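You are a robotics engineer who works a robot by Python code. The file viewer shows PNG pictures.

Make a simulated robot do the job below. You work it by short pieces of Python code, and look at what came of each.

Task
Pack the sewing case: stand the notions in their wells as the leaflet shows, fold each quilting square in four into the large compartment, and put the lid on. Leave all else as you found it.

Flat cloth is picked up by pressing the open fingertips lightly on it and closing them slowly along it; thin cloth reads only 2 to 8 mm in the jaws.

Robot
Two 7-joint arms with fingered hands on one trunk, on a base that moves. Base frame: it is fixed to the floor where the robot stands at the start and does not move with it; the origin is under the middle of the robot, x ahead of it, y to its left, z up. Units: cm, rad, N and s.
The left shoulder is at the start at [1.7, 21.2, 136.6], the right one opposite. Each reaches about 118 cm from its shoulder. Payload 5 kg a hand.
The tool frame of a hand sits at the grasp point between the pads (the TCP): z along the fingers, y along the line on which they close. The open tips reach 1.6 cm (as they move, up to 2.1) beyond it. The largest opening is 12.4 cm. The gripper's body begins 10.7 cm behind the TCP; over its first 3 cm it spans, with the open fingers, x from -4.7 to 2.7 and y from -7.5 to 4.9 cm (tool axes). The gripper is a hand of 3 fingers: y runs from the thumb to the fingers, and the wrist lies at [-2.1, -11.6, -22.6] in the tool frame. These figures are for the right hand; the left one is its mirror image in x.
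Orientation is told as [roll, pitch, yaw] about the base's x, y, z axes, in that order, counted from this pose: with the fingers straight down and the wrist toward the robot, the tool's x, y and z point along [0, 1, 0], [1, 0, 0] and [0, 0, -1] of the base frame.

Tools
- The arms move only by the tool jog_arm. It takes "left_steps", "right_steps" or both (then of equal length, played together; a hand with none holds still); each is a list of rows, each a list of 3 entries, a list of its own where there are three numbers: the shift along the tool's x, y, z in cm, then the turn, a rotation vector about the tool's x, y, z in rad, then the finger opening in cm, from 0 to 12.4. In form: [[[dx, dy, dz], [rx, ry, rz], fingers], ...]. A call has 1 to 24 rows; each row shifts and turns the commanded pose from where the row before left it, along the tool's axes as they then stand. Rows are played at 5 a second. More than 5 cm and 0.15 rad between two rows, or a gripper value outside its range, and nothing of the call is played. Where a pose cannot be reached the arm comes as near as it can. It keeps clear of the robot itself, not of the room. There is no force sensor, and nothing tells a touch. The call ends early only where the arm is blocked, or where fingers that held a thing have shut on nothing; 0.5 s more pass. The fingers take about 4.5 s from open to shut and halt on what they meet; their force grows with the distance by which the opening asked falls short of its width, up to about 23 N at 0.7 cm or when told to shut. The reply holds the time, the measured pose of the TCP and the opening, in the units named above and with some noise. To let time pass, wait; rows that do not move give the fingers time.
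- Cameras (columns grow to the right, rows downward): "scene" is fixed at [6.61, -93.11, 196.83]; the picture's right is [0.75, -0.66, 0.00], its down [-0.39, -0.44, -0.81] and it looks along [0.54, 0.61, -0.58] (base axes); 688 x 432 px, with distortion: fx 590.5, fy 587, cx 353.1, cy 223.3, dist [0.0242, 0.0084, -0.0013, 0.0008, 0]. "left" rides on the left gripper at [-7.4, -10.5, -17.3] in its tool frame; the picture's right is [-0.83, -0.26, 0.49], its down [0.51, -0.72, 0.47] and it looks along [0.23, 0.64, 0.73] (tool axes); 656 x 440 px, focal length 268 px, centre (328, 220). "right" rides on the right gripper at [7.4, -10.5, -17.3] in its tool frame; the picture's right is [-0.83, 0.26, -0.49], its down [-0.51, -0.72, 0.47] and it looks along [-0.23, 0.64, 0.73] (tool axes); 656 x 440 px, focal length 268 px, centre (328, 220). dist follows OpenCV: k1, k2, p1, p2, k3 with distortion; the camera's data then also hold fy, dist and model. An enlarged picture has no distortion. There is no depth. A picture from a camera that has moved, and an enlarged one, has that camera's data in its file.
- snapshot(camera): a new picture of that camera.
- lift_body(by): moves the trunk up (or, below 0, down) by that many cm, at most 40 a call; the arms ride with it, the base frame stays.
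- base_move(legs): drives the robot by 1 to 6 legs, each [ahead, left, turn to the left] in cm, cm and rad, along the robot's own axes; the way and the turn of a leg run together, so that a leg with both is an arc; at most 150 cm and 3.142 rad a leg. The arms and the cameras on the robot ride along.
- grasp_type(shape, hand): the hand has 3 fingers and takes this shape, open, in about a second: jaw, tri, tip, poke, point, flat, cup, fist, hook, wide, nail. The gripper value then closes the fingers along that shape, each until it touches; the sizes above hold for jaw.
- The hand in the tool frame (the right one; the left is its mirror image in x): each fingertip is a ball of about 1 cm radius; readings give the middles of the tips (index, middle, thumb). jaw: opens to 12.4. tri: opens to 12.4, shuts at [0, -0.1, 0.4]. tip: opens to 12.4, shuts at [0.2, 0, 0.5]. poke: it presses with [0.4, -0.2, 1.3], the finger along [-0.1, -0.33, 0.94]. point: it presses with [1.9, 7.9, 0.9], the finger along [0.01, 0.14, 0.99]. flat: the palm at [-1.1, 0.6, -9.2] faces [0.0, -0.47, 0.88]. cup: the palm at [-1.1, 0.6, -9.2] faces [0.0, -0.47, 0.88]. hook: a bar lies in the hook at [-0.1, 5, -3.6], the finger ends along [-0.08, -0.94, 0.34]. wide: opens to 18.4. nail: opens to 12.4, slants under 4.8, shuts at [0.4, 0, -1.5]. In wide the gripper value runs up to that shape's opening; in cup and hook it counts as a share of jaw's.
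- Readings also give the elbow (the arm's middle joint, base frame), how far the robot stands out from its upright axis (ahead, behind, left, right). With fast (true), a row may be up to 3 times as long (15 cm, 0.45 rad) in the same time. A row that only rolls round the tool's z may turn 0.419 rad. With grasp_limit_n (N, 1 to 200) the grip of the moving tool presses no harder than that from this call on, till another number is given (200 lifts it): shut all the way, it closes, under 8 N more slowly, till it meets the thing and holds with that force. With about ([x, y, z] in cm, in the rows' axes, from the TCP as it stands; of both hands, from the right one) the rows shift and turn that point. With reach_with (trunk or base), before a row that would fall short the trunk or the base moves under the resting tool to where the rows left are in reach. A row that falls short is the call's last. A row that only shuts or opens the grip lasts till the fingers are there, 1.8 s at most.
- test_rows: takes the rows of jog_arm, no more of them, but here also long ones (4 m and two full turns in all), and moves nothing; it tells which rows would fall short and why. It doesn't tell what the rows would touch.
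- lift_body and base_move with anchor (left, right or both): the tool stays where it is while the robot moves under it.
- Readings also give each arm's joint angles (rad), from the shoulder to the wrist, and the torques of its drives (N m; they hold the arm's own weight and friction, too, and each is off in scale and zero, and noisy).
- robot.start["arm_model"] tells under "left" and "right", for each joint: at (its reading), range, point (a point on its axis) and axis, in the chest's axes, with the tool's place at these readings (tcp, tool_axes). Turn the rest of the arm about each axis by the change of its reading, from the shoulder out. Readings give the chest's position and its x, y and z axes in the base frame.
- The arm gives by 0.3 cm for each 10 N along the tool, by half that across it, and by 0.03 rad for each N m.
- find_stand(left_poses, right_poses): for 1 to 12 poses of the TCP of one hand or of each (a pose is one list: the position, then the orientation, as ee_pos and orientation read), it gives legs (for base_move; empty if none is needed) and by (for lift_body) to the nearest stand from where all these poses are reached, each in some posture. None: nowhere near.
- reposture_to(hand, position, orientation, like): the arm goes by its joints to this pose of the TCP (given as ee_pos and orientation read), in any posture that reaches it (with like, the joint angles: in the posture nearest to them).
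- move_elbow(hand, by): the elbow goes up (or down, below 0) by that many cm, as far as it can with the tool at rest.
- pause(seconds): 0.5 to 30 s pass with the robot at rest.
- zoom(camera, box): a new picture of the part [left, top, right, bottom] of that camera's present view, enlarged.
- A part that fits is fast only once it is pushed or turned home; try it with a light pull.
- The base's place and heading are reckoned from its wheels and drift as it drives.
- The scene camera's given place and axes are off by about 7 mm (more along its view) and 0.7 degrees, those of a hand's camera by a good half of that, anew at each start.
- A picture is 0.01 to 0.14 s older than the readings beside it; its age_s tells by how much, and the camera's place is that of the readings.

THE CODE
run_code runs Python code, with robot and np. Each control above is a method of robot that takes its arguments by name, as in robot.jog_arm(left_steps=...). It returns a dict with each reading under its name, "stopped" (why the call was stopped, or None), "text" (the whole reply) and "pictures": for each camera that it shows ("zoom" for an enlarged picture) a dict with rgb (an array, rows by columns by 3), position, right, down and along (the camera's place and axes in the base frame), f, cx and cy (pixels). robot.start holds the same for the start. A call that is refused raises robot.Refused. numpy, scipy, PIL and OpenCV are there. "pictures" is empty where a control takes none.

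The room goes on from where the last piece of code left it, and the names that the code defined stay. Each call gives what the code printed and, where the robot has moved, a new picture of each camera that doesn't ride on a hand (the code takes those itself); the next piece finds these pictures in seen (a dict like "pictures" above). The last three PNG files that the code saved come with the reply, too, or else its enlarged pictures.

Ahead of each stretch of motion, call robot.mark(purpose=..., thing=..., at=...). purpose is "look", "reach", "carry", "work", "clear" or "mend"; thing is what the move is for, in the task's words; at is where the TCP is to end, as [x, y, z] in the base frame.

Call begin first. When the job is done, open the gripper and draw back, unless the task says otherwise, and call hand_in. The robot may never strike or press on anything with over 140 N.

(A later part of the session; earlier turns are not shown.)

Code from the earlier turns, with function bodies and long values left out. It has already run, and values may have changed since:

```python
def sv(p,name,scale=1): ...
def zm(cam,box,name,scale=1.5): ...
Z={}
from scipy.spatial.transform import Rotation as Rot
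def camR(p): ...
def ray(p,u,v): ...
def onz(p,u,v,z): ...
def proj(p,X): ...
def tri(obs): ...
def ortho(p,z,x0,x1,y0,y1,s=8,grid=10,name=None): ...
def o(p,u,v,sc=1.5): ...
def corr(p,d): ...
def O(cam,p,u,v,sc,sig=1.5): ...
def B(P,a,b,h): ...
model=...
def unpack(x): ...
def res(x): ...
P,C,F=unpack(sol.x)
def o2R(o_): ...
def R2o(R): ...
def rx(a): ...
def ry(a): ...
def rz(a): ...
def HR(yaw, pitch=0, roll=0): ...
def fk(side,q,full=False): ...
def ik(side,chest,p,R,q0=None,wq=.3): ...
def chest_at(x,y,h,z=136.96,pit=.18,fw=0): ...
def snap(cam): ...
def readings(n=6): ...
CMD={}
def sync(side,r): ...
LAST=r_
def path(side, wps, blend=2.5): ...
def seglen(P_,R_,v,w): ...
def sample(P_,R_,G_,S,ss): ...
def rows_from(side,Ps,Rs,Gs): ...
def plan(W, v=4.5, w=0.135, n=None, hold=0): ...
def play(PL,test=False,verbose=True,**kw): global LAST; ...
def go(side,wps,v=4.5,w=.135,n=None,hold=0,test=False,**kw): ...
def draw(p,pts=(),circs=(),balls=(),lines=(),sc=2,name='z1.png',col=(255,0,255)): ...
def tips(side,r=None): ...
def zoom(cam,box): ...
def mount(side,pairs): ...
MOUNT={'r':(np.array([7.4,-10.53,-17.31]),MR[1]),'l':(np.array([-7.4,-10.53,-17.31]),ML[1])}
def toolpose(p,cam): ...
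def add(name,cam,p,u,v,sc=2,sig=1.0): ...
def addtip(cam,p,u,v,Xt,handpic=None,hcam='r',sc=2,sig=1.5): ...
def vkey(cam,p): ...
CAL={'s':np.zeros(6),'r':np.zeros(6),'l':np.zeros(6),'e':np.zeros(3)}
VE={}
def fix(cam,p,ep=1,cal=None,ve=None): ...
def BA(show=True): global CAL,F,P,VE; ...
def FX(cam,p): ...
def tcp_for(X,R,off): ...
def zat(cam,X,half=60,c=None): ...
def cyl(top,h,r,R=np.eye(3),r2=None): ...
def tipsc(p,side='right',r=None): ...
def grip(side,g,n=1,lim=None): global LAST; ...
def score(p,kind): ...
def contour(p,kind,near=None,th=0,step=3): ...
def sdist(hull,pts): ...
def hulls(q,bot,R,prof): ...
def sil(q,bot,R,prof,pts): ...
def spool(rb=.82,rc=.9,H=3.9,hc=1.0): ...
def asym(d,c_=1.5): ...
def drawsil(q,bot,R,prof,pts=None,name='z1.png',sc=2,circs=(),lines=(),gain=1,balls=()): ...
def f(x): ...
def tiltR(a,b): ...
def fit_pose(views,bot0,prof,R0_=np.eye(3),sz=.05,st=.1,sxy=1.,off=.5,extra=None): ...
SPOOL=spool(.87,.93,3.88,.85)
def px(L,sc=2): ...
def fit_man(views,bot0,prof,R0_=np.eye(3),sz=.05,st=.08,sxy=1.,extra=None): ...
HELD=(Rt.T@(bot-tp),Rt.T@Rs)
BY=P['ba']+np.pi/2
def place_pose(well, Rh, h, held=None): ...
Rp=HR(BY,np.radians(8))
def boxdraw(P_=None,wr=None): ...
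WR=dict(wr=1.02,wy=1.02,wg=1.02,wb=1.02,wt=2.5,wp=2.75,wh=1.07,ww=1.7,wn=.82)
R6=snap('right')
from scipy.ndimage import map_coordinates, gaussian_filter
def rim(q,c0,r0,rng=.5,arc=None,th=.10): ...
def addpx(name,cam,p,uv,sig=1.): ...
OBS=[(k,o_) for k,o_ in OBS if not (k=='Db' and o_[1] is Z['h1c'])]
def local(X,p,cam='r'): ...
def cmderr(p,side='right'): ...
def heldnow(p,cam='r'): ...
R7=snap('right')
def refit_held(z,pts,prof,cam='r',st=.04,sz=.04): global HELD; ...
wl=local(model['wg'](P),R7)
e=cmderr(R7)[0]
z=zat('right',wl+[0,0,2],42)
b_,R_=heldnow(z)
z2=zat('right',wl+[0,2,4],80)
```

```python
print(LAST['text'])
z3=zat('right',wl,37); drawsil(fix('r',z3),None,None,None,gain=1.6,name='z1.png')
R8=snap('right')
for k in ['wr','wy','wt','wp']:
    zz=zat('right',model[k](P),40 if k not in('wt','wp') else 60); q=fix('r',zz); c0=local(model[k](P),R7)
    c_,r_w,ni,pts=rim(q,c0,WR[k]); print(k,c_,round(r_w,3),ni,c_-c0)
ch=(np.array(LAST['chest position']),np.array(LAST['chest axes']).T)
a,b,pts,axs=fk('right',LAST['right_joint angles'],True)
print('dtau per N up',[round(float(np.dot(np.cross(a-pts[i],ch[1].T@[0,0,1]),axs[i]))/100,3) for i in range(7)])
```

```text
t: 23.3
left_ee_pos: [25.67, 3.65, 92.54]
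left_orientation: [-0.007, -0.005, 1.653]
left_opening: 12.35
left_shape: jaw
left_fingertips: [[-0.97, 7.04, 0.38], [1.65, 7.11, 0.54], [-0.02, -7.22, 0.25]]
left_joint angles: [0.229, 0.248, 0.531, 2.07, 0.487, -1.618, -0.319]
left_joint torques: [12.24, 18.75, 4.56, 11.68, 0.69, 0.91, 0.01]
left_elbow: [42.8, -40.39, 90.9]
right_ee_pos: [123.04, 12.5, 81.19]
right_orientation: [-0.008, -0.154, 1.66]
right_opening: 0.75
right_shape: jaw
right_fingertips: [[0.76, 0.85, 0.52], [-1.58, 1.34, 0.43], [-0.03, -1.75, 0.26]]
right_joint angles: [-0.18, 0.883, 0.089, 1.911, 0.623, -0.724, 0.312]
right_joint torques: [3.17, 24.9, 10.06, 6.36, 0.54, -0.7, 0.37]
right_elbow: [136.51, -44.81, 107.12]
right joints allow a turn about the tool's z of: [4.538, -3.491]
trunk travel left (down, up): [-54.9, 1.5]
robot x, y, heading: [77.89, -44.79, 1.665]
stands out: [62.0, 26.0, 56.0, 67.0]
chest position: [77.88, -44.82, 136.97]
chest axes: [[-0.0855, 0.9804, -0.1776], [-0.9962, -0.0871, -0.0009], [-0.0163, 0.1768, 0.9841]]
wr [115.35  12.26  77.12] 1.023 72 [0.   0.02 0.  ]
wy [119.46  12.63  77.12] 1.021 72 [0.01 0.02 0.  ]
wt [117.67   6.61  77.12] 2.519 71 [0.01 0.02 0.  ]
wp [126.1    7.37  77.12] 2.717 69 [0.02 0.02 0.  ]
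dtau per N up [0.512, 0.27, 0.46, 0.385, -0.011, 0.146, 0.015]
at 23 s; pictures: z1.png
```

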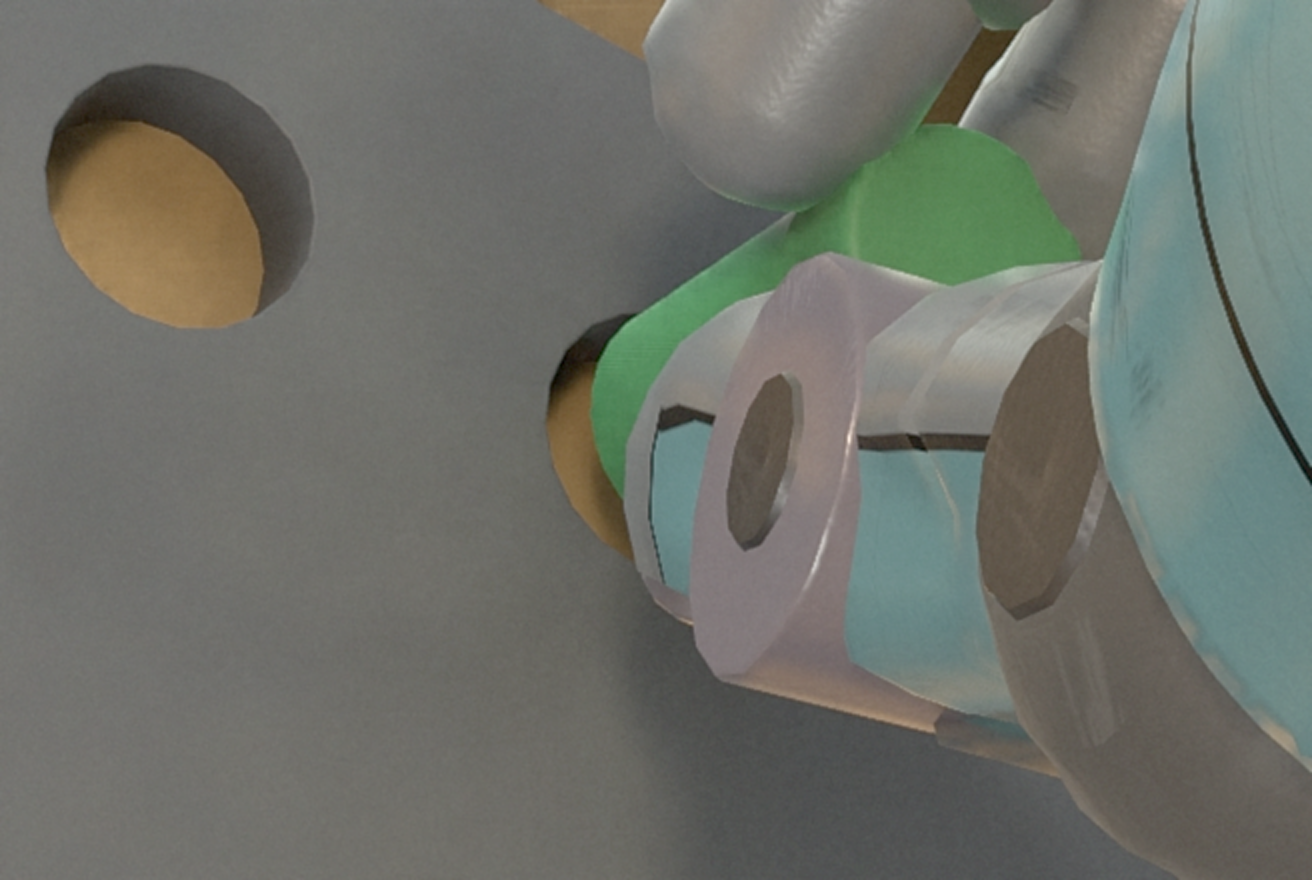

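```python
def width(q,bot,h0,h1,r0,R=np.eye(3)):
    a=gaussian_filter(np.asarray(q['rgb']).astype(float),(.6,.6,0)); out=[]
    ax=R[:,2]; d=bot+ax*(h0+h1)/2-q['position']; e=np.cross(ax,d); e/=np.linalg.norm(e)
    ss=np.arange(-r0-.3,r0+.3,.005); prof=[]
    for h in np.linspace(h0,h1,15):
        uv=proj(q,bot+ax*h+np.outer(ss,e)); prof.append(np.stack([map_coordinates(a[...,k],[uv[:,1],uv[:,0]],order=1) for k in range(3)],1))
    return ss,np.mean(prof,0)
import matplotlib; matplotlib.use('Agg'); import matplotlib.pyplot as plt
fig,axs=plt.subplots(4,2,figsize=(14,11))
b0=np.array([78.98,51.22,75.65])
for i,(nm,q,bb) in enumerate([('g4',fix('r',Z['g4']),b0),('r3',fix('r',Z['r3']),b0),('s3',fix('s',Z['s3']),b0),('blue scene',fix('s',Z['w']),np.array([*F['blu_top'][:2],75.6]))]):
    for j,(h0,h1) in enumerate([(1.2,2.4),(3.2,3.7)]):
        ss,pr=width(q,bb,h0,h1,.9)
        for k,cl in enumerate('rgb'): axs[i,j].plot(ss,pr[:,k],cl)
        axs[i,j].set_title(nm+str((h0,h1))); axs[i,j].set_xticks(np.arange(-1.2,1.21,.1)); axs[i,j].tick_params(labelsize=6); axs[i,j].grid()
plt.tight_layout(); plt.savefig('z1.png',dpi=100)
```

```text
Traceback (most recent call last):
  File "code33", line 9, in <module>
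    import matplotlib; matplotlib.use('Agg'); import matplotlib.pyplot as plt
    ^^^^^^^^^^^^^^^^^
ModuleNotFoundError: No module named 'matplotlib'
at 23 s; pictures: none, as the robot has not moved
```

```python
b0=np.array([78.98,51.22,75.65])
def edges(ss,pr):
    out=[]
    for sgn in (-1,1):
        s2=ss*sgn; o_=np.argsort(-s2); s2=s2[o_]; v=pr[o_]; ref=v[5:25].mean(0); d=np.linalg.norm(v-ref,axis=1)
        gr=np.linalg.norm(np.gradient(v,axis=0),axis=1); m=(s2>.7)
        i=np.argmax(gr*m); j=np.argmax(gr*m>.5*gr[i]); out.append((round(s2[j],3),round(s2[i],3)))
    return out
for nm,q,bb in [('g4',fix('r',Z['g4']),b0),('r3',fix('r',Z['r3']),b0),('s3',fix('s',Z['s3']),b0),('g',fix('s',Z['g']),b0),('blue scene',fix('s',Z['w']),np.array([*F['blu_top'][:2],75.6])),('red scene',fix('s',Z['sb']),np.array([*F['red_top'][:2],75.7])),('red hand',fix('r',Z['rb'],0),np.array([*F['red_top'][:2],75.7]))]:
    for h0,h1 in [(1.5,2.4),(3.3,3.6)]:
        e_=edges(*width(q,bb,h0,h1,.9)); print(nm,h0,e_,'r first',round((e_[0][0]+e_[1][0])/2,3),'r max',round((e_[0][1]+e_[1][1])/2,3))
for k in ['wy','wg','wb']:
    print(k,rim(fix('s',Z['w']),model[k](P),1.02,th=.05)[:3])
```

```text
g4 1.5 [(np.float64(0.935), np.float64(0.895)), (np.float64(0.89), np.float64(0.88))] r first 0.913 r max 0.888
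g4 3.3 [(np.float64(0.98), np.float64(0.97)), (np.float64(0.915), np.float64(0.9))] r first 0.948 r max 0.935
r3 1.5 [(np.float64(0.88), np.float64(0.83)), (np.float64(0.94), np.float64(0.9))] r first 0.91 r max 0.865
r3 3.3 [(np.float64(0.95), np.float64(0.915)), (np.float64(1.005), np.float64(0.97))] r first 0.977 r max 0.942
s3 1.5 [(np.float64(0.93), np.float64(0.885)), (np.float64(0.9), np.float64(0.855))] r first 0.915 r max 0.87
s3 3.3 [(np.float64(0.995), np.float64(0.955)), (np.float64(0.985), np.float64(0.945))] r first 0.99 r max 0.95
g 1.5 [(np.float64(0.94), np.float64(0.855)), (np.float64(0.955), np.float64(0.88))] r first 0.948 r max 0.867
g 3.3 [(np.float64(1.02), np.float64(0.945)), (np.float64(1.005), np.float64(0.96))] r first 1.012 r max 0.952
blue scene 1.5 [(np.float64(0.93), np.float64(0.875)), (np.float64(0.935), np.float64(0.875))] r first 0.933 r max 0.875
blue scene 3.3 [(np.float64(1.01), np.float64(0.955)), (np.float64(1.0), np.float64(0.935))] r first 1.005 r max 0.945
red scene 1.5 [(np.float64(0.975), np.float64(0.855)), (np.float64(0.95), np.float64(0.885))] r first 0.962 r max 0.87
red scene 3.3 [(np.float64(1.01), np.float64(0.95)), (np.float64(1.01), np.float64(0.945))] r first 1.01 r max 0.948
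red hand 1.5 [(np.float64(0.945), np.float64(0.84)), (np.float64(1.195), np.float64(0.9))] r first 1.07 r max 0.87
red hand 3.3 [(np.float64(0.95), np.float64(0.91)), (np.float64(1.01), np.float64(0.97))] r first 0.98 r max 0.94
wy (array([119.4 ,  12.68,  77.03]), np.float64(0.9903718291605205), 63)
wg (array([123.49,  13.05,  77.03]), np.float64(0.997830510377098), 58)
wb (array([127.58,  13.43,  77.03]), np.float64(0.9946961766218679), 63)
at 23 s; pictures: none, as the robot has not moved
```

```python
camT=MOUNT['r'][0]+MOUNT['r'][1]@CAL['r'][:3]
k_=1.018; HELD=(camT+(HELD[0]-camT)*k_,HELD[1]); print(HELD[0])
SPOOL=spool(.88,.948,3.93,.86)
wl=wl+[.01,.02,0]
robot.mark(purpose='mend',thing='green spool',at=list(place_pose(wl,Rp,-.3)))
cur=np.array(toolpose(R8,'r')[0])
go('right',[(cur+[0,-.05,.3],Rp,0),(place_pose(wl,Rp,.35)-e,Rp,0)],v=.6,hold=1)
T0=np.array(LAST['right_joint torques']); print(T0)
z=zat('right',wl,37); b_,R_=heldnow(z); print(b_-wl)
drawsil(fix('r',z),b_,R_,SPOOL,circs=[(wl,1.02)],gain=1.5)
```

```text
[-0.79  0.15  4.18]
right t 24.4 pos [122.87, 12.2, 81.58] err [0.05 0.02 0.04] rot err [0.001, -0.002, -0.002] open 0.72 elbow [136.8, -44.79, 107.49] chest z 136.94
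{"right joints allow a turn about the tool's z of": [4.538, -3.491]}
[ 9.48 28.96 18.42 13.22  0.26  1.32  0.43]
[-0.01  0.01  0.38]
at 24 s; pictures: scene, z1.png
```

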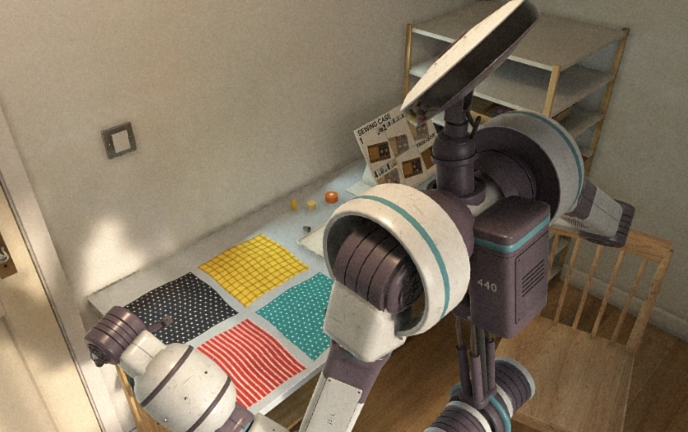

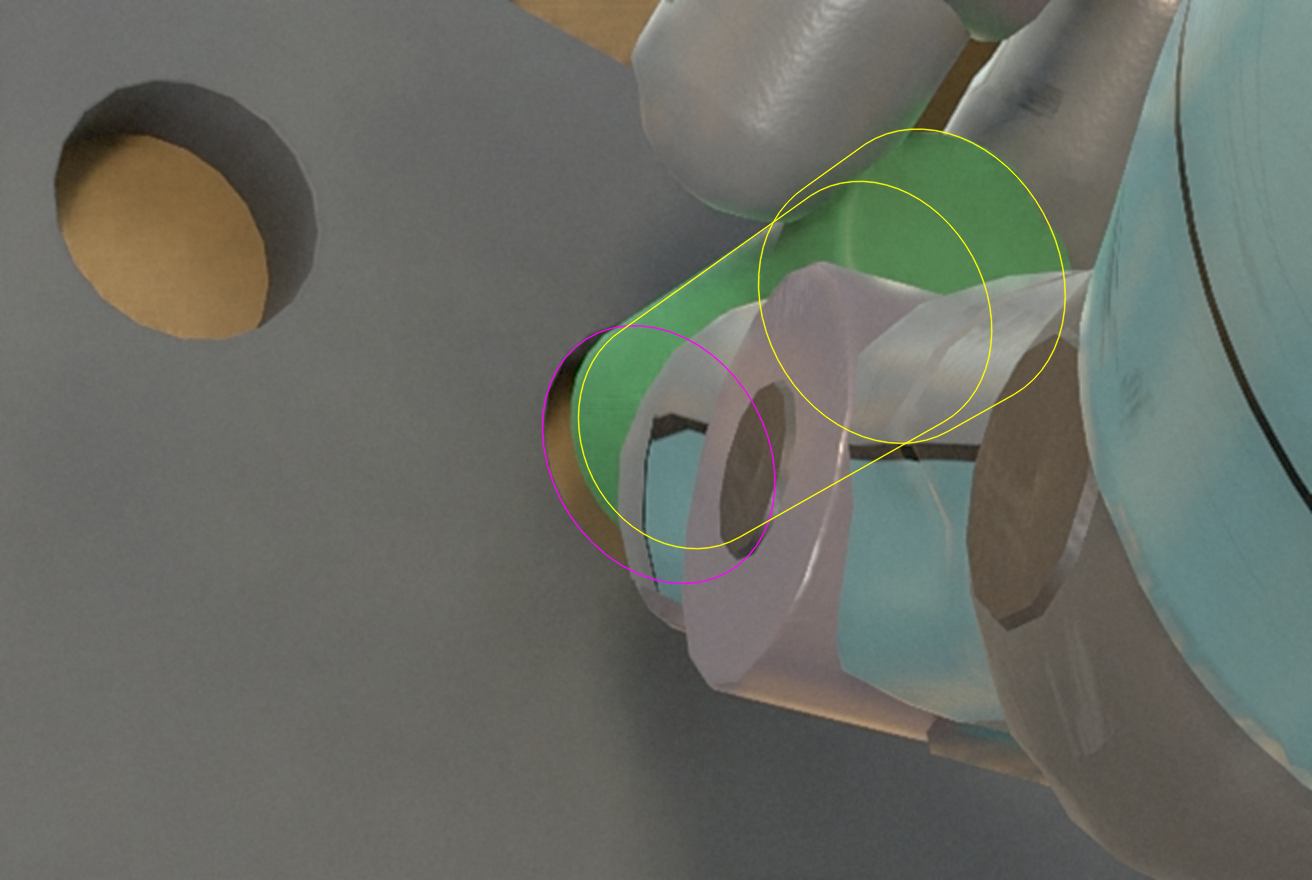

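```python
b_,R_=refit_held(z,[(778,222),(720,258),(660,298),(615,328),(585,358),(573,395),(574,445),(590,488),(615,520),(925,129),(965,140),(1005,168),(1045,215),(1068,262)],SPOOL,sz=.02)
e=cmderr(z)[0]; print(e,b_-wl)
robot.mark(purpose='carry',thing='green spool',at=list(place_pose(wl,Rp,-.3)))
go('right',[(place_pose(wl,Rp,.15)-e,Rp,0),(place_pose(wl,Rp,-.25)-e,Rp,0)],v=.3)
print(np.array(LAST['right_joint torques'])-T0)
z=zat('right',wl,37); b_,R_=heldnow(z); print(b_-wl)
drawsil(fix('r',z),b_,R_,SPOOL,circs=[(wl,1.02)],gain=1.5)
```

```text
rms 0.4722135291641526
held [-0.72  0.11  4.18] [-0.004, 0.007, -1.0]
[0.   0.03 0.07] [-0.08 -0.03  0.38]
right t 25.1 pos [123.03, 12.23, 81.15] err [ 0.12 -0.02  0.23] rot err [0.004, -0.003, -0.004] open 0.85 elbow [136.7, -44.9, 107.39] chest z 136.96
{"right joints allow a turn about the tool's z of": [4.538, -3.491]}
[-2.21 -1.58 -2.04 -0.5   0.33 -0.12  0.15]
[ 0.1  -0.   -0.04]
at 25 s; pictures: scene, z1.png
```

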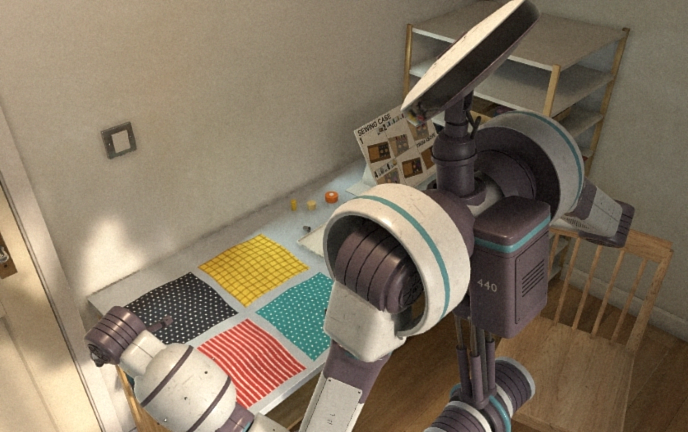

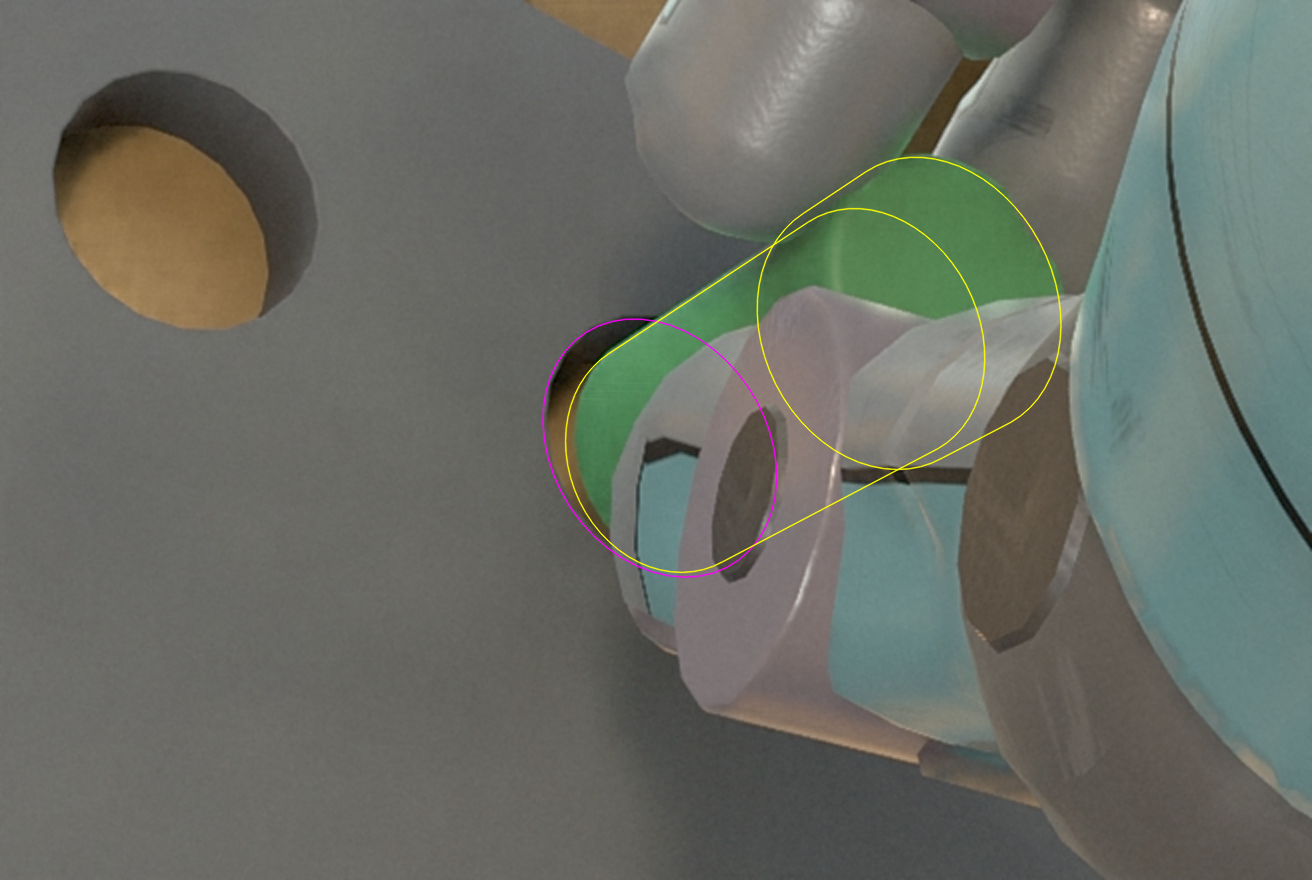

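```python
go('right',[(CMD['right'][0]+[-.2,.05,0.03],Rp,0),(CMD['right'][0]+[-.2,.07,-.12],Rp,0)],v=.2)
print(np.array(LAST['right_joint torques'])-T0)
z=zat('right',wl,37); b_,R_=heldnow(z); print(b_-wl)
drawsil(fix('r',z),b_,R_,SPOOL,circs=[(wl,1.02)],gain=1.5)
```

```text
right t 25.6 pos [122.91, 12.25, 81.11] err [ 0.2  -0.07  0.31] rot err [0.006, -0.005, -0.006] open 0.85 elbow [136.6, -44.9, 107.2] chest z 136.94
{"right joints allow a turn about the tool's z of": [4.538, -3.491]}
[-1.22 -2.   -4.72 -2.24  0.29  0.2   0.26]
[-0.03  0.03 -0.08]
at 26 s; pictures: scene, z1.png
```

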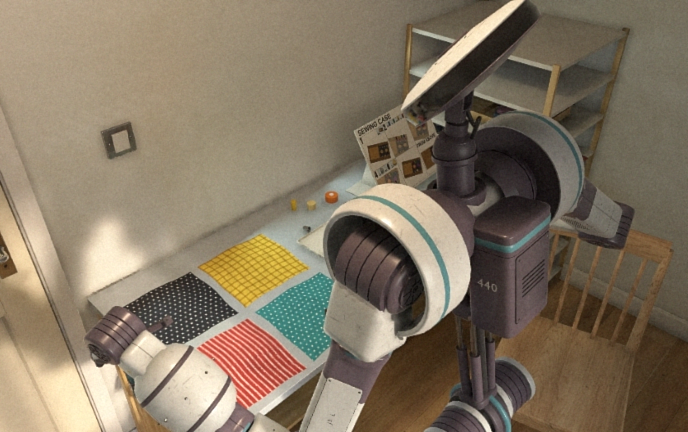

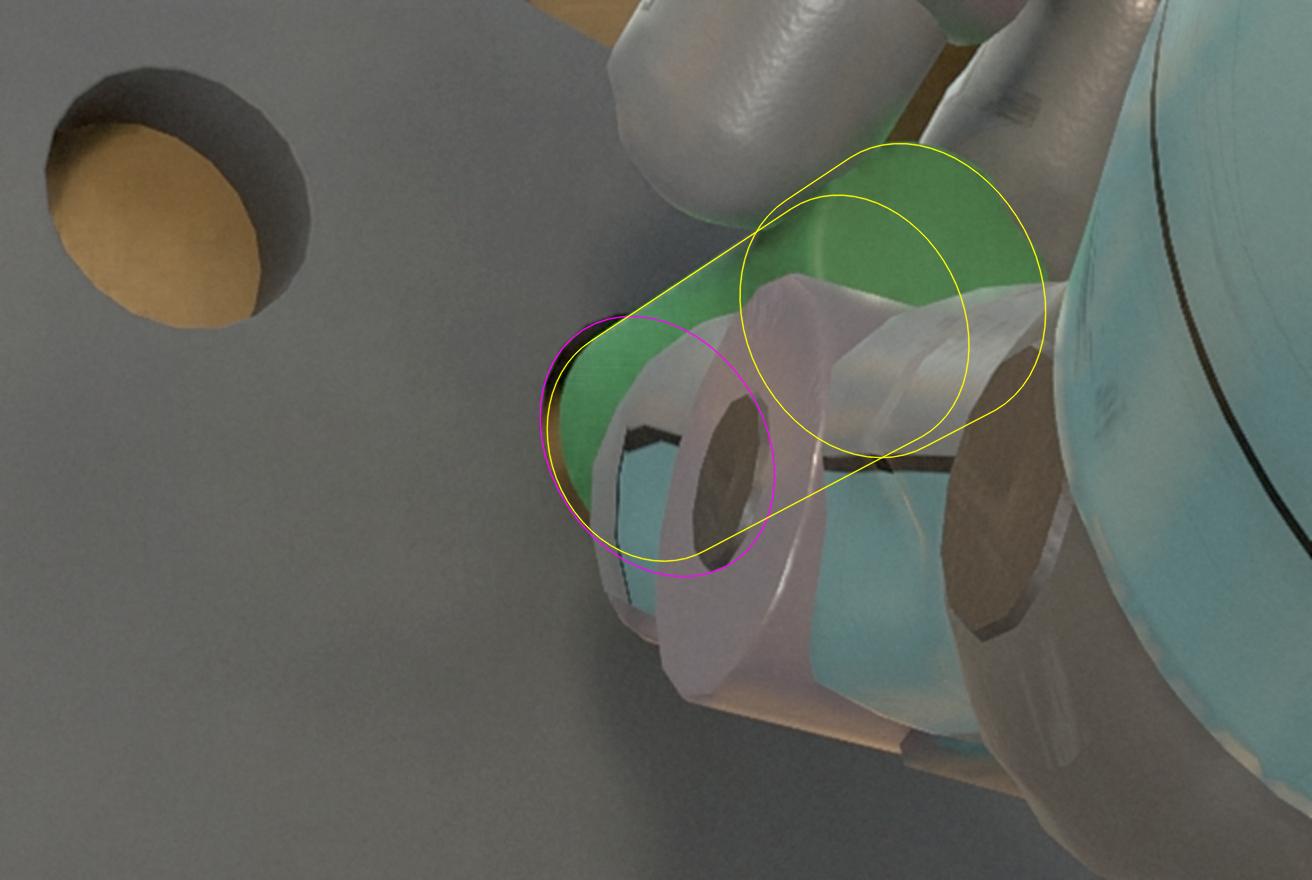

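```python
go('right',[(CMD['right'][0]+[0,-.27,0.0],Rp,0)],v=.15)
print(np.array(LAST['right_joint torques'])-T0)
z=zat('right',wl,37); b_,R_=heldnow(z); print(b_-wl)
drawsil(fix('r',z),b_,R_,SPOOL,circs=[(wl,1.02)],gain=1.5)
```

```text
right t 26.3 pos [122.82, 12.07, 81.01] err [0.11 0.02 0.21] rot err [0.006, -0.003, -0.004] open 0.85 elbow [136.49, -45.09, 107.11] chest z 136.93
{"right joints allow a turn about the tool's z of": [4.538, -0.524]}
[-1.7  -0.83 -1.85 -0.97  0.08 -0.26  0.25]
[-0.12 -0.16 -0.19]
at 26 s; pictures: scene, z1.png
```

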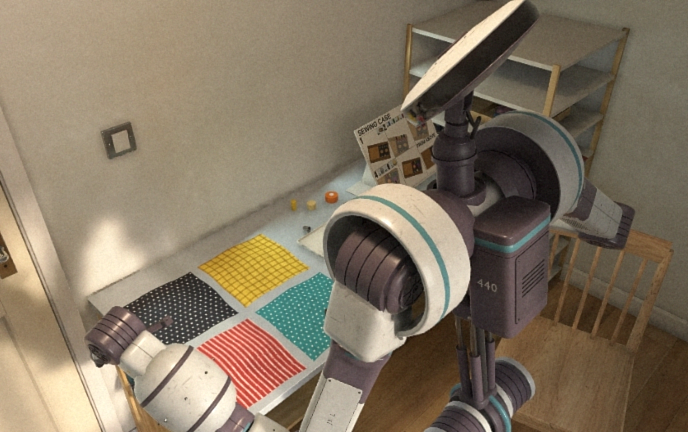

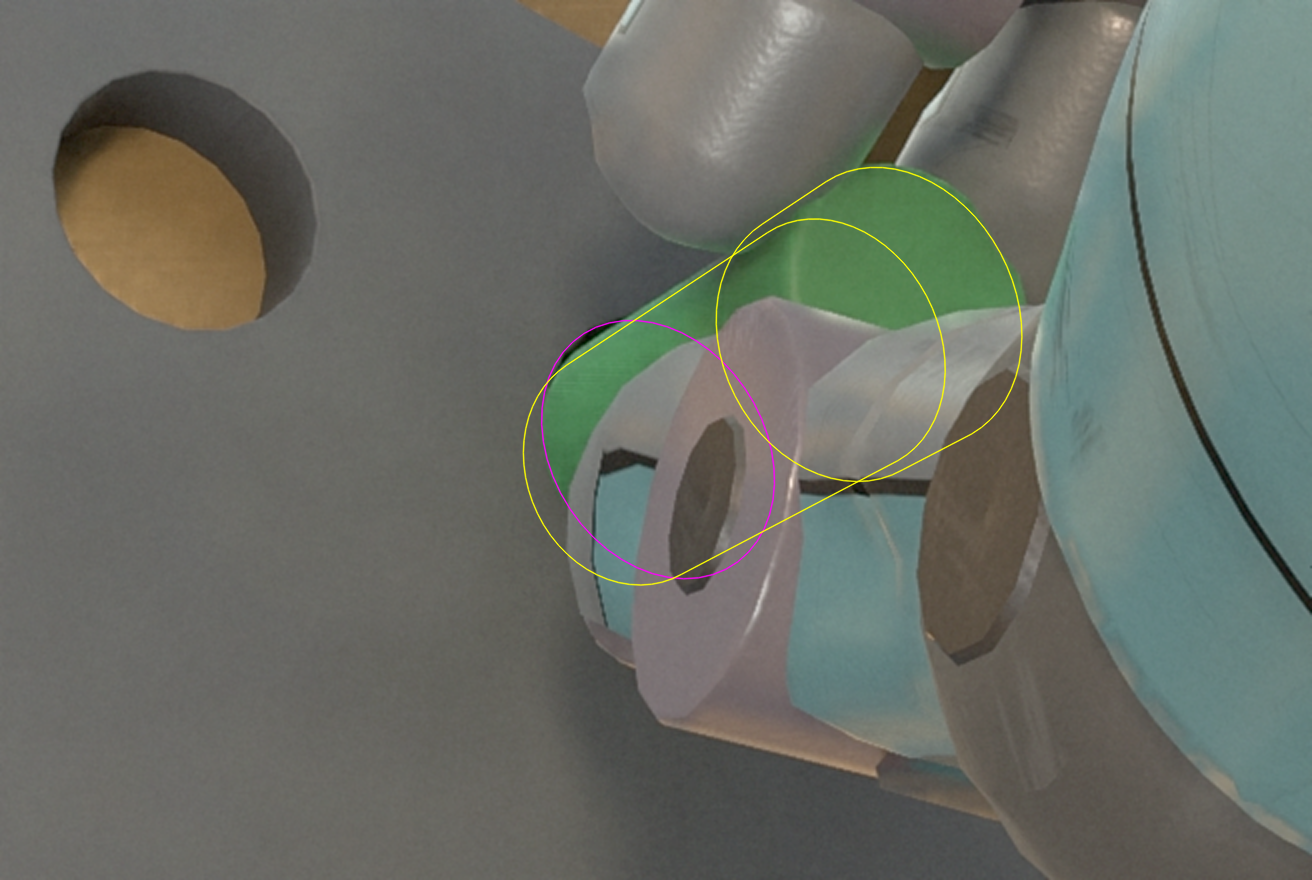

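```python
go('right',[(CMD['right'][0]+[0.03,.06,-.3],Rp,0)],v=.15)
print(np.array(LAST['right_joint torques'])-T0,LAST['right_fingertips'])
z=zat('right',wl,37); b_,R_=heldnow(z); print(b_-wl)
drawsil(fix('r',z),b_,R_,SPOOL,circs=[(wl,1.02)],gain=1.5)
```

```text
right t 27.1 pos [122.85, 12.05, 80.88] err [ 0.11 -0.06  0.38] rot err [0.009, -0.004, -0.004] open 0.85 elbow [136.48, -45.18, 107.09] chest z 136.94
{"right joints allow a turn about the tool's z of": [4.538, -0.524]}
[-2.99 -2.77 -2.6  -2.7  -0.17 -0.63  0.13] [[0.9, 0.96, 0.49], [-1.48, 1.5, 0.39], [0.0, -1.55, 0.23]]
[-0.1  -0.19 -0.28]
at 27 s; pictures: scene, z1.png
```

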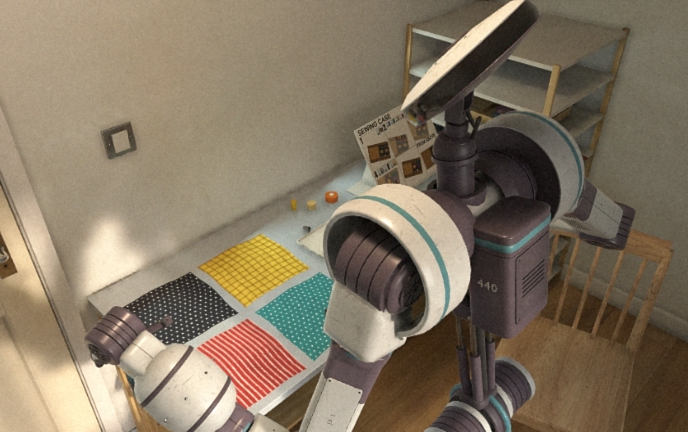

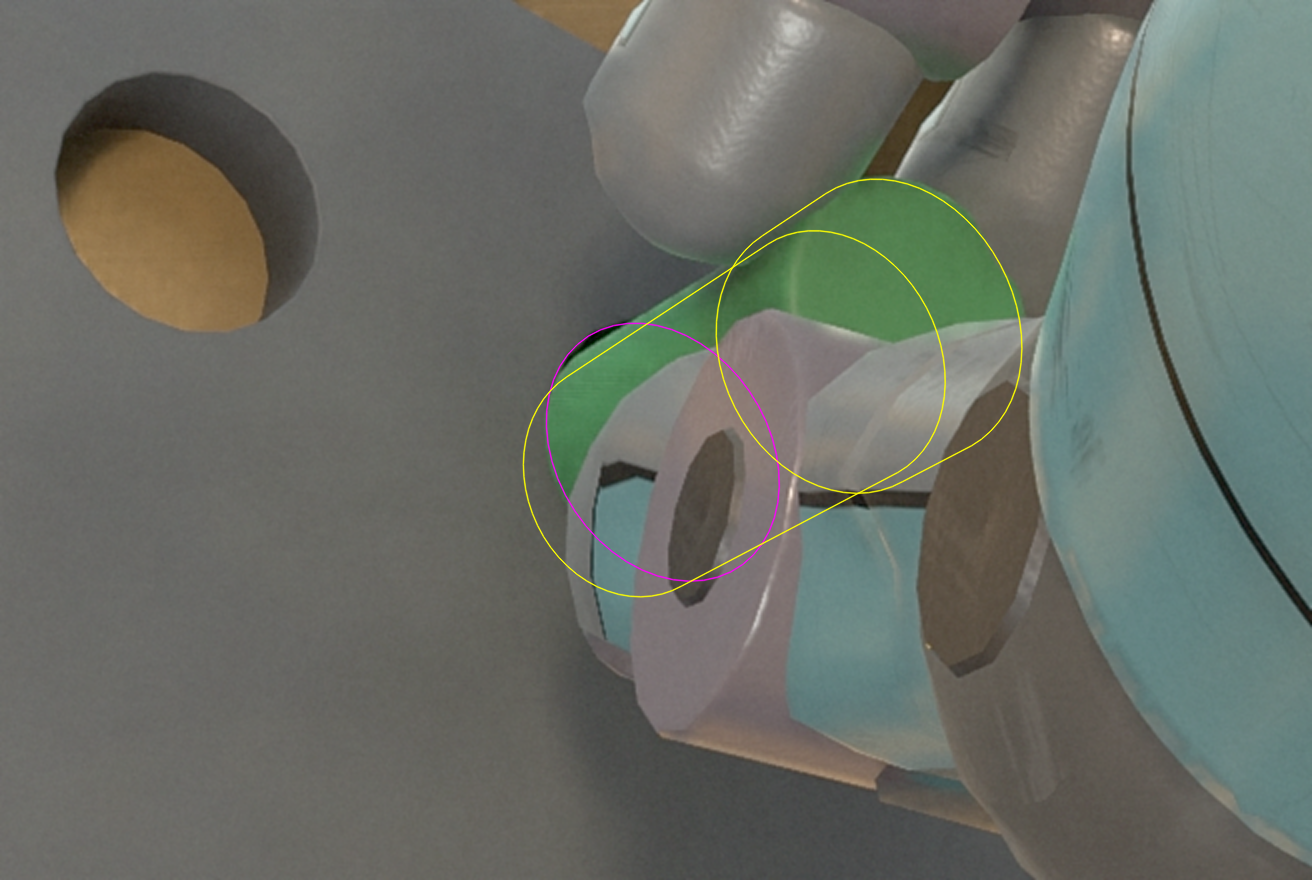

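```python
foot=wl+[0,0,-.2]
Rp2=HR(BY,np.radians(1.5))
Q=Rp2@Rp.T
tgt=foot+Q@(CMD['right'][0]+[.05,0,.1]-foot); print(tgt)
go('right',[(tgt,Rp2,0)],n=4)
print(np.array(LAST['right_joint torques'])-T0,LAST['right_fingertips'])
z=zat('right',wl,37); b_,R_=heldnow(z); print(b_-wl)
drawsil(fix('r',z),b_,R_,SPOOL,circs=[(wl,1.02)],gain=1.5)
```

```text
[122.75  12.53  80.67]
right t 28.4 pos [122.75, 12.4, 81.18] err [ 0.   -0.13  0.51] rot err [0.019, -0.005, -0.006] open 0.9 elbow [137.41, -42.32, 108.1] chest z 136.95
{"right joints allow a turn about the tool's z of": [4.363, -3.491]}
[-1.64 -0.94 -2.08 -5.63 -0.5  -0.42  0.05] [[0.9, 0.96, 0.49], [-1.5, 1.19, 0.43], [0.12, -1.81, 0.41]]
[-0.14 -0.23 -0.08]
at 28 s; pictures: scene, z1.png
```

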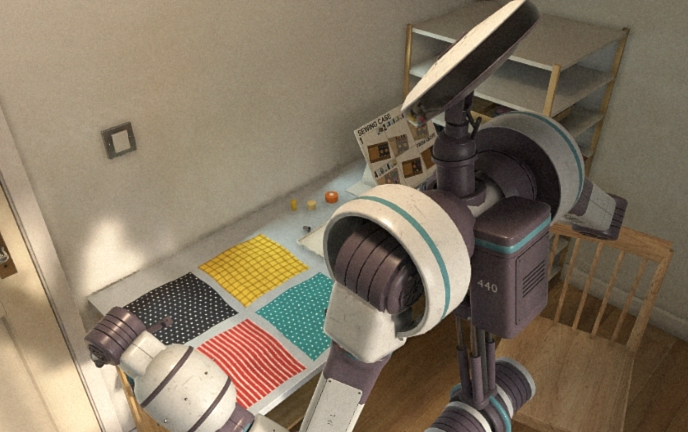

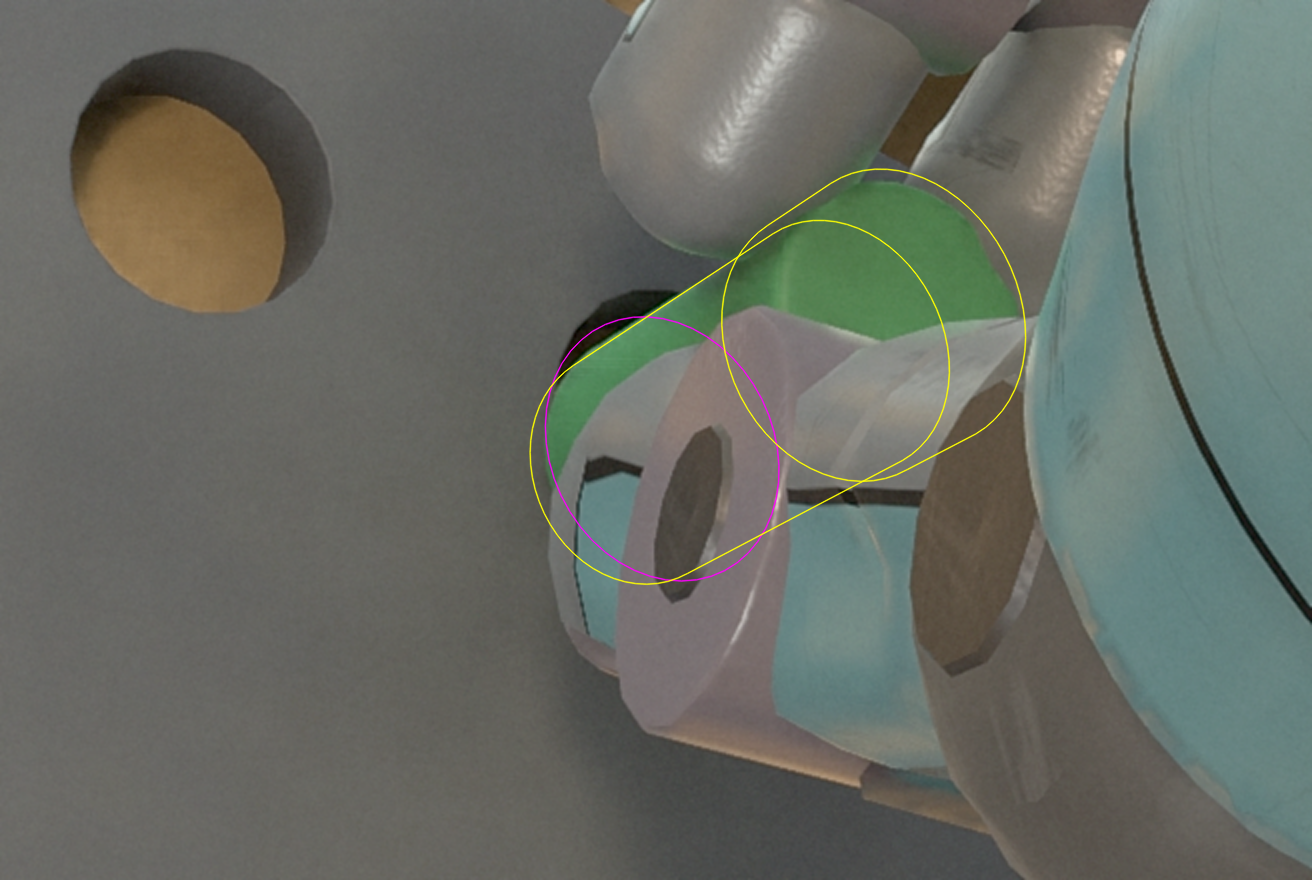

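```python
R9=snap('right')
for k in ['wr','wy','wt','wp']:
    zz=zat('right',model[k](P),40 if k not in('wt','wp') else 60); q=fix('r',zz); c0=local(model[k](P),R7)
    c_,r_w,ni,pts=rim(q,c0,WR[k]); print(k,c_,round(r_w,3),ni,c_-c0)
def force(dt,r=None,side='right',off=np.zeros(3)):
    r=r or LAST; cR=np.array(r['chest axes']).T
    a,b,pts,axs=fk(side,r[side+'_joint angles'],True); a=a+b@off
    J=np.array([cR@np.cross(axs[i],a-pts[i])/100 for i in range(7)]); w_=1/np.array([1,1,1,.8,.2,.2,.15])
    f_,res_,_,_=np.linalg.lstsq(J*w_[:,None],-np.array(dt)*w_,rcond=None); return f_,res_
for dt in ([-6.3,-4.06,-8.36,-6.86,.28,-2.02,-.06],[-2.21,-1.58,-2.04,-.5,.33,-.12,.15],[-1.22,-2,-4.72,-2.24,.29,.2,.26],[-2.99,-2.77,-2.6,-2.7,-.17,-.63,.13],[-1.64,-.94,-2.08,-5.63,-.5,-.42,.05]):
    print(force(dt,off=np.array([-.7,0,4.1])),force(dt,off=np.array([-1.5,3,0])))
z2=zat('right',wl+[0,2,4],70); q=fix('r',z2); tp,Rt=toolpose(z2,'r')
t_=P['t']; wall=[B(P,a,P['W']-t_,P['H'])+[.05,-.05,.08] for a in (20,26,32)]
drawsil(q,None,None,None,lines=[wall]+[[tp+Rt@np.array([x,y0,z0]) for y0,z0 in [(.96,.49),(1.9,-1.0),(3.7,-3.4)]] for x in (.9,2.05)],balls=[(x,1) for x in tipsc(z2)],gain=1.5,name='z2.png')
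drawsil(fix('r',R9),None,None,None,circs=[(F['yel_top'],.95),(F['wax_top'],1.6),(F['tape_btn'],.8)],gain=1.2,name='z3.png')
```

```text
wr [115.34  12.44  77.12] 1.021 72 [-0.   0.2  0. ]
wy [119.45  12.84  77.12] 1.019 72 [-0.    0.23  0.  ]
wt [117.71   6.8   77.12] 2.515 71 [0.04 0.21 0.  ]
wp [126.11   7.62  77.12] 2.712 71 [0.03 0.28 0.  ]
(array([-0.13, -1.12, 17.31]), array([6.47])) (array([-0.32, -4.19, 18.29]), array([3.13]))
(array([ 1.54, -0.81,  4.14]), array([0.82])) (array([ 1.67, -1.34,  4.13]), array([1.54]))
(array([ 2.32, -5.18,  9.96]), array([4.12])) (array([ 2.56, -7.73, 10.67]), array([4.35]))
(array([-0.17, -1.97,  8.15]), array([3.1])) (array([-0.4 , -3.36,  8.31]), array([2.85]))
(array([-1.81, -5.02, 10.7 ]), array([7.48])) (array([-2.36, -7.88, 11.51]), array([2.06]))
at 28 s; pictures: z2.png, z3.png
```

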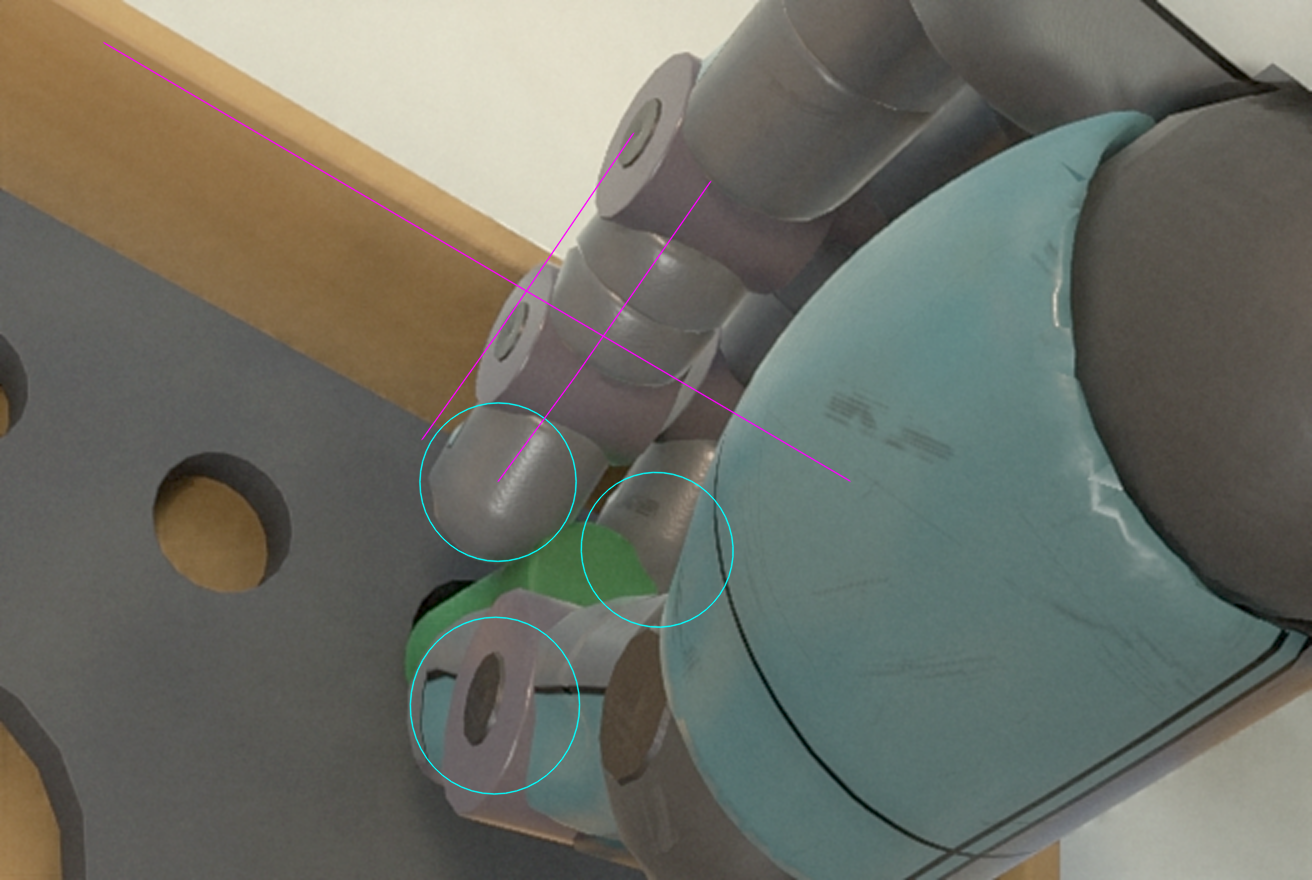

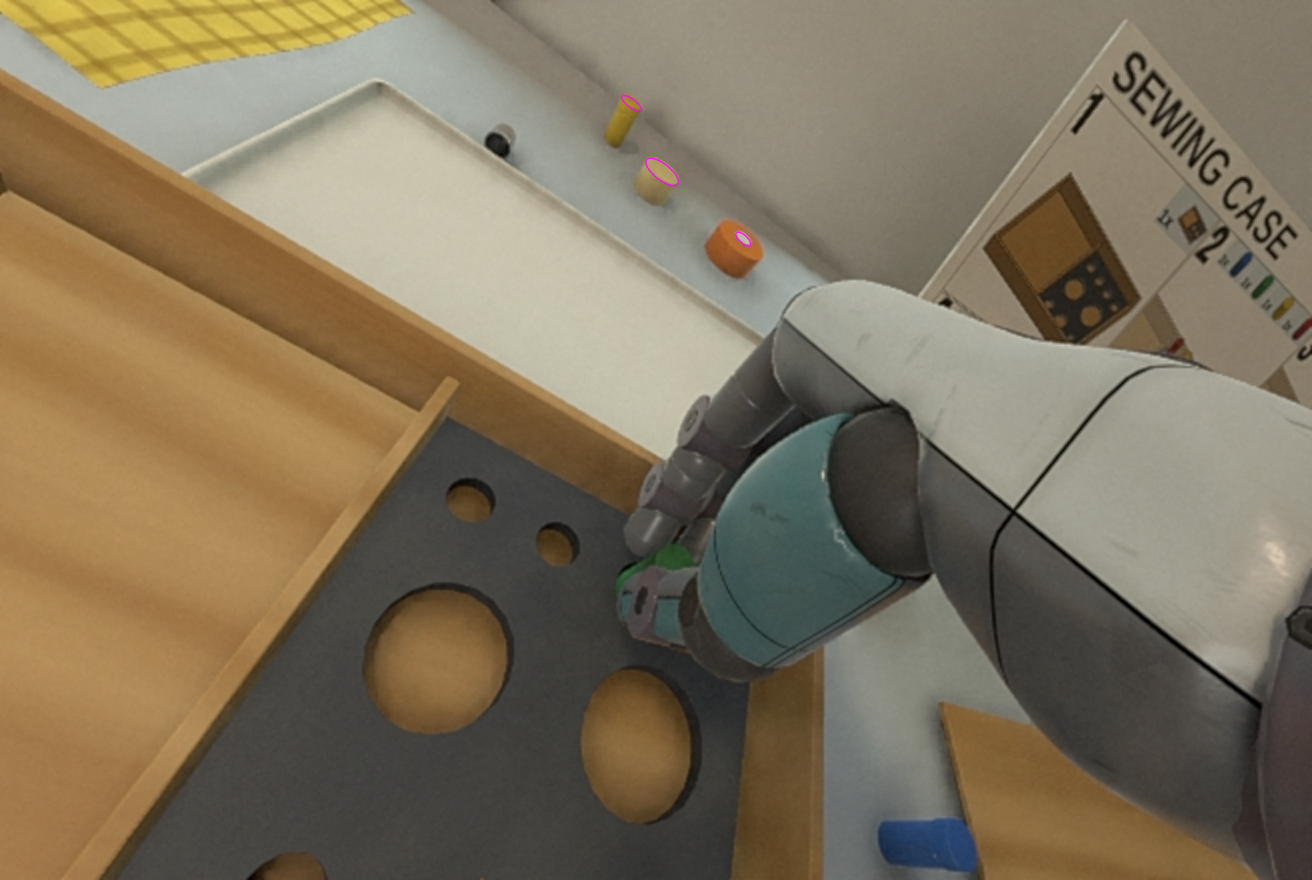

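```python
robot.mark(purpose='look',thing='wells of the sewing case',at=[78,22,96])
go('left',[([50,14,96],HR(1.2),8),([78,22,96],HR(.75),5)])
L4=snap('left'); sv(L4,'l.png',2)
zl=zat('left',wl+[0,0,3],37); ql=fix('l',zl); b_,R_=heldnow(z2)
drawsil(ql,b_,R_,SPOOL,circs=[(wl+[0,.24,0],1.02)],balls=[(x,1) for x in tipsc(z2)],lines=[np.array(wall)+[0,.24,0]],gain=1.5,name='z1.png')
drawsil(ql,None,None,None,gain=1.5,name='z2.png')
```

```text
left t 32.4 pos [78.0, 22.04, 95.91] err [ 0.    0.04 -0.09] rot err [0.003, 0.003, 0.006] open 5.0 elbow [46.39, -17.28, 98.4] chest z 136.95
{"left joints allow a turn about the tool's z of": [3.142, -2.094]}
at 32 s; pictures: scene, l.png, z1.png, z2.png
```

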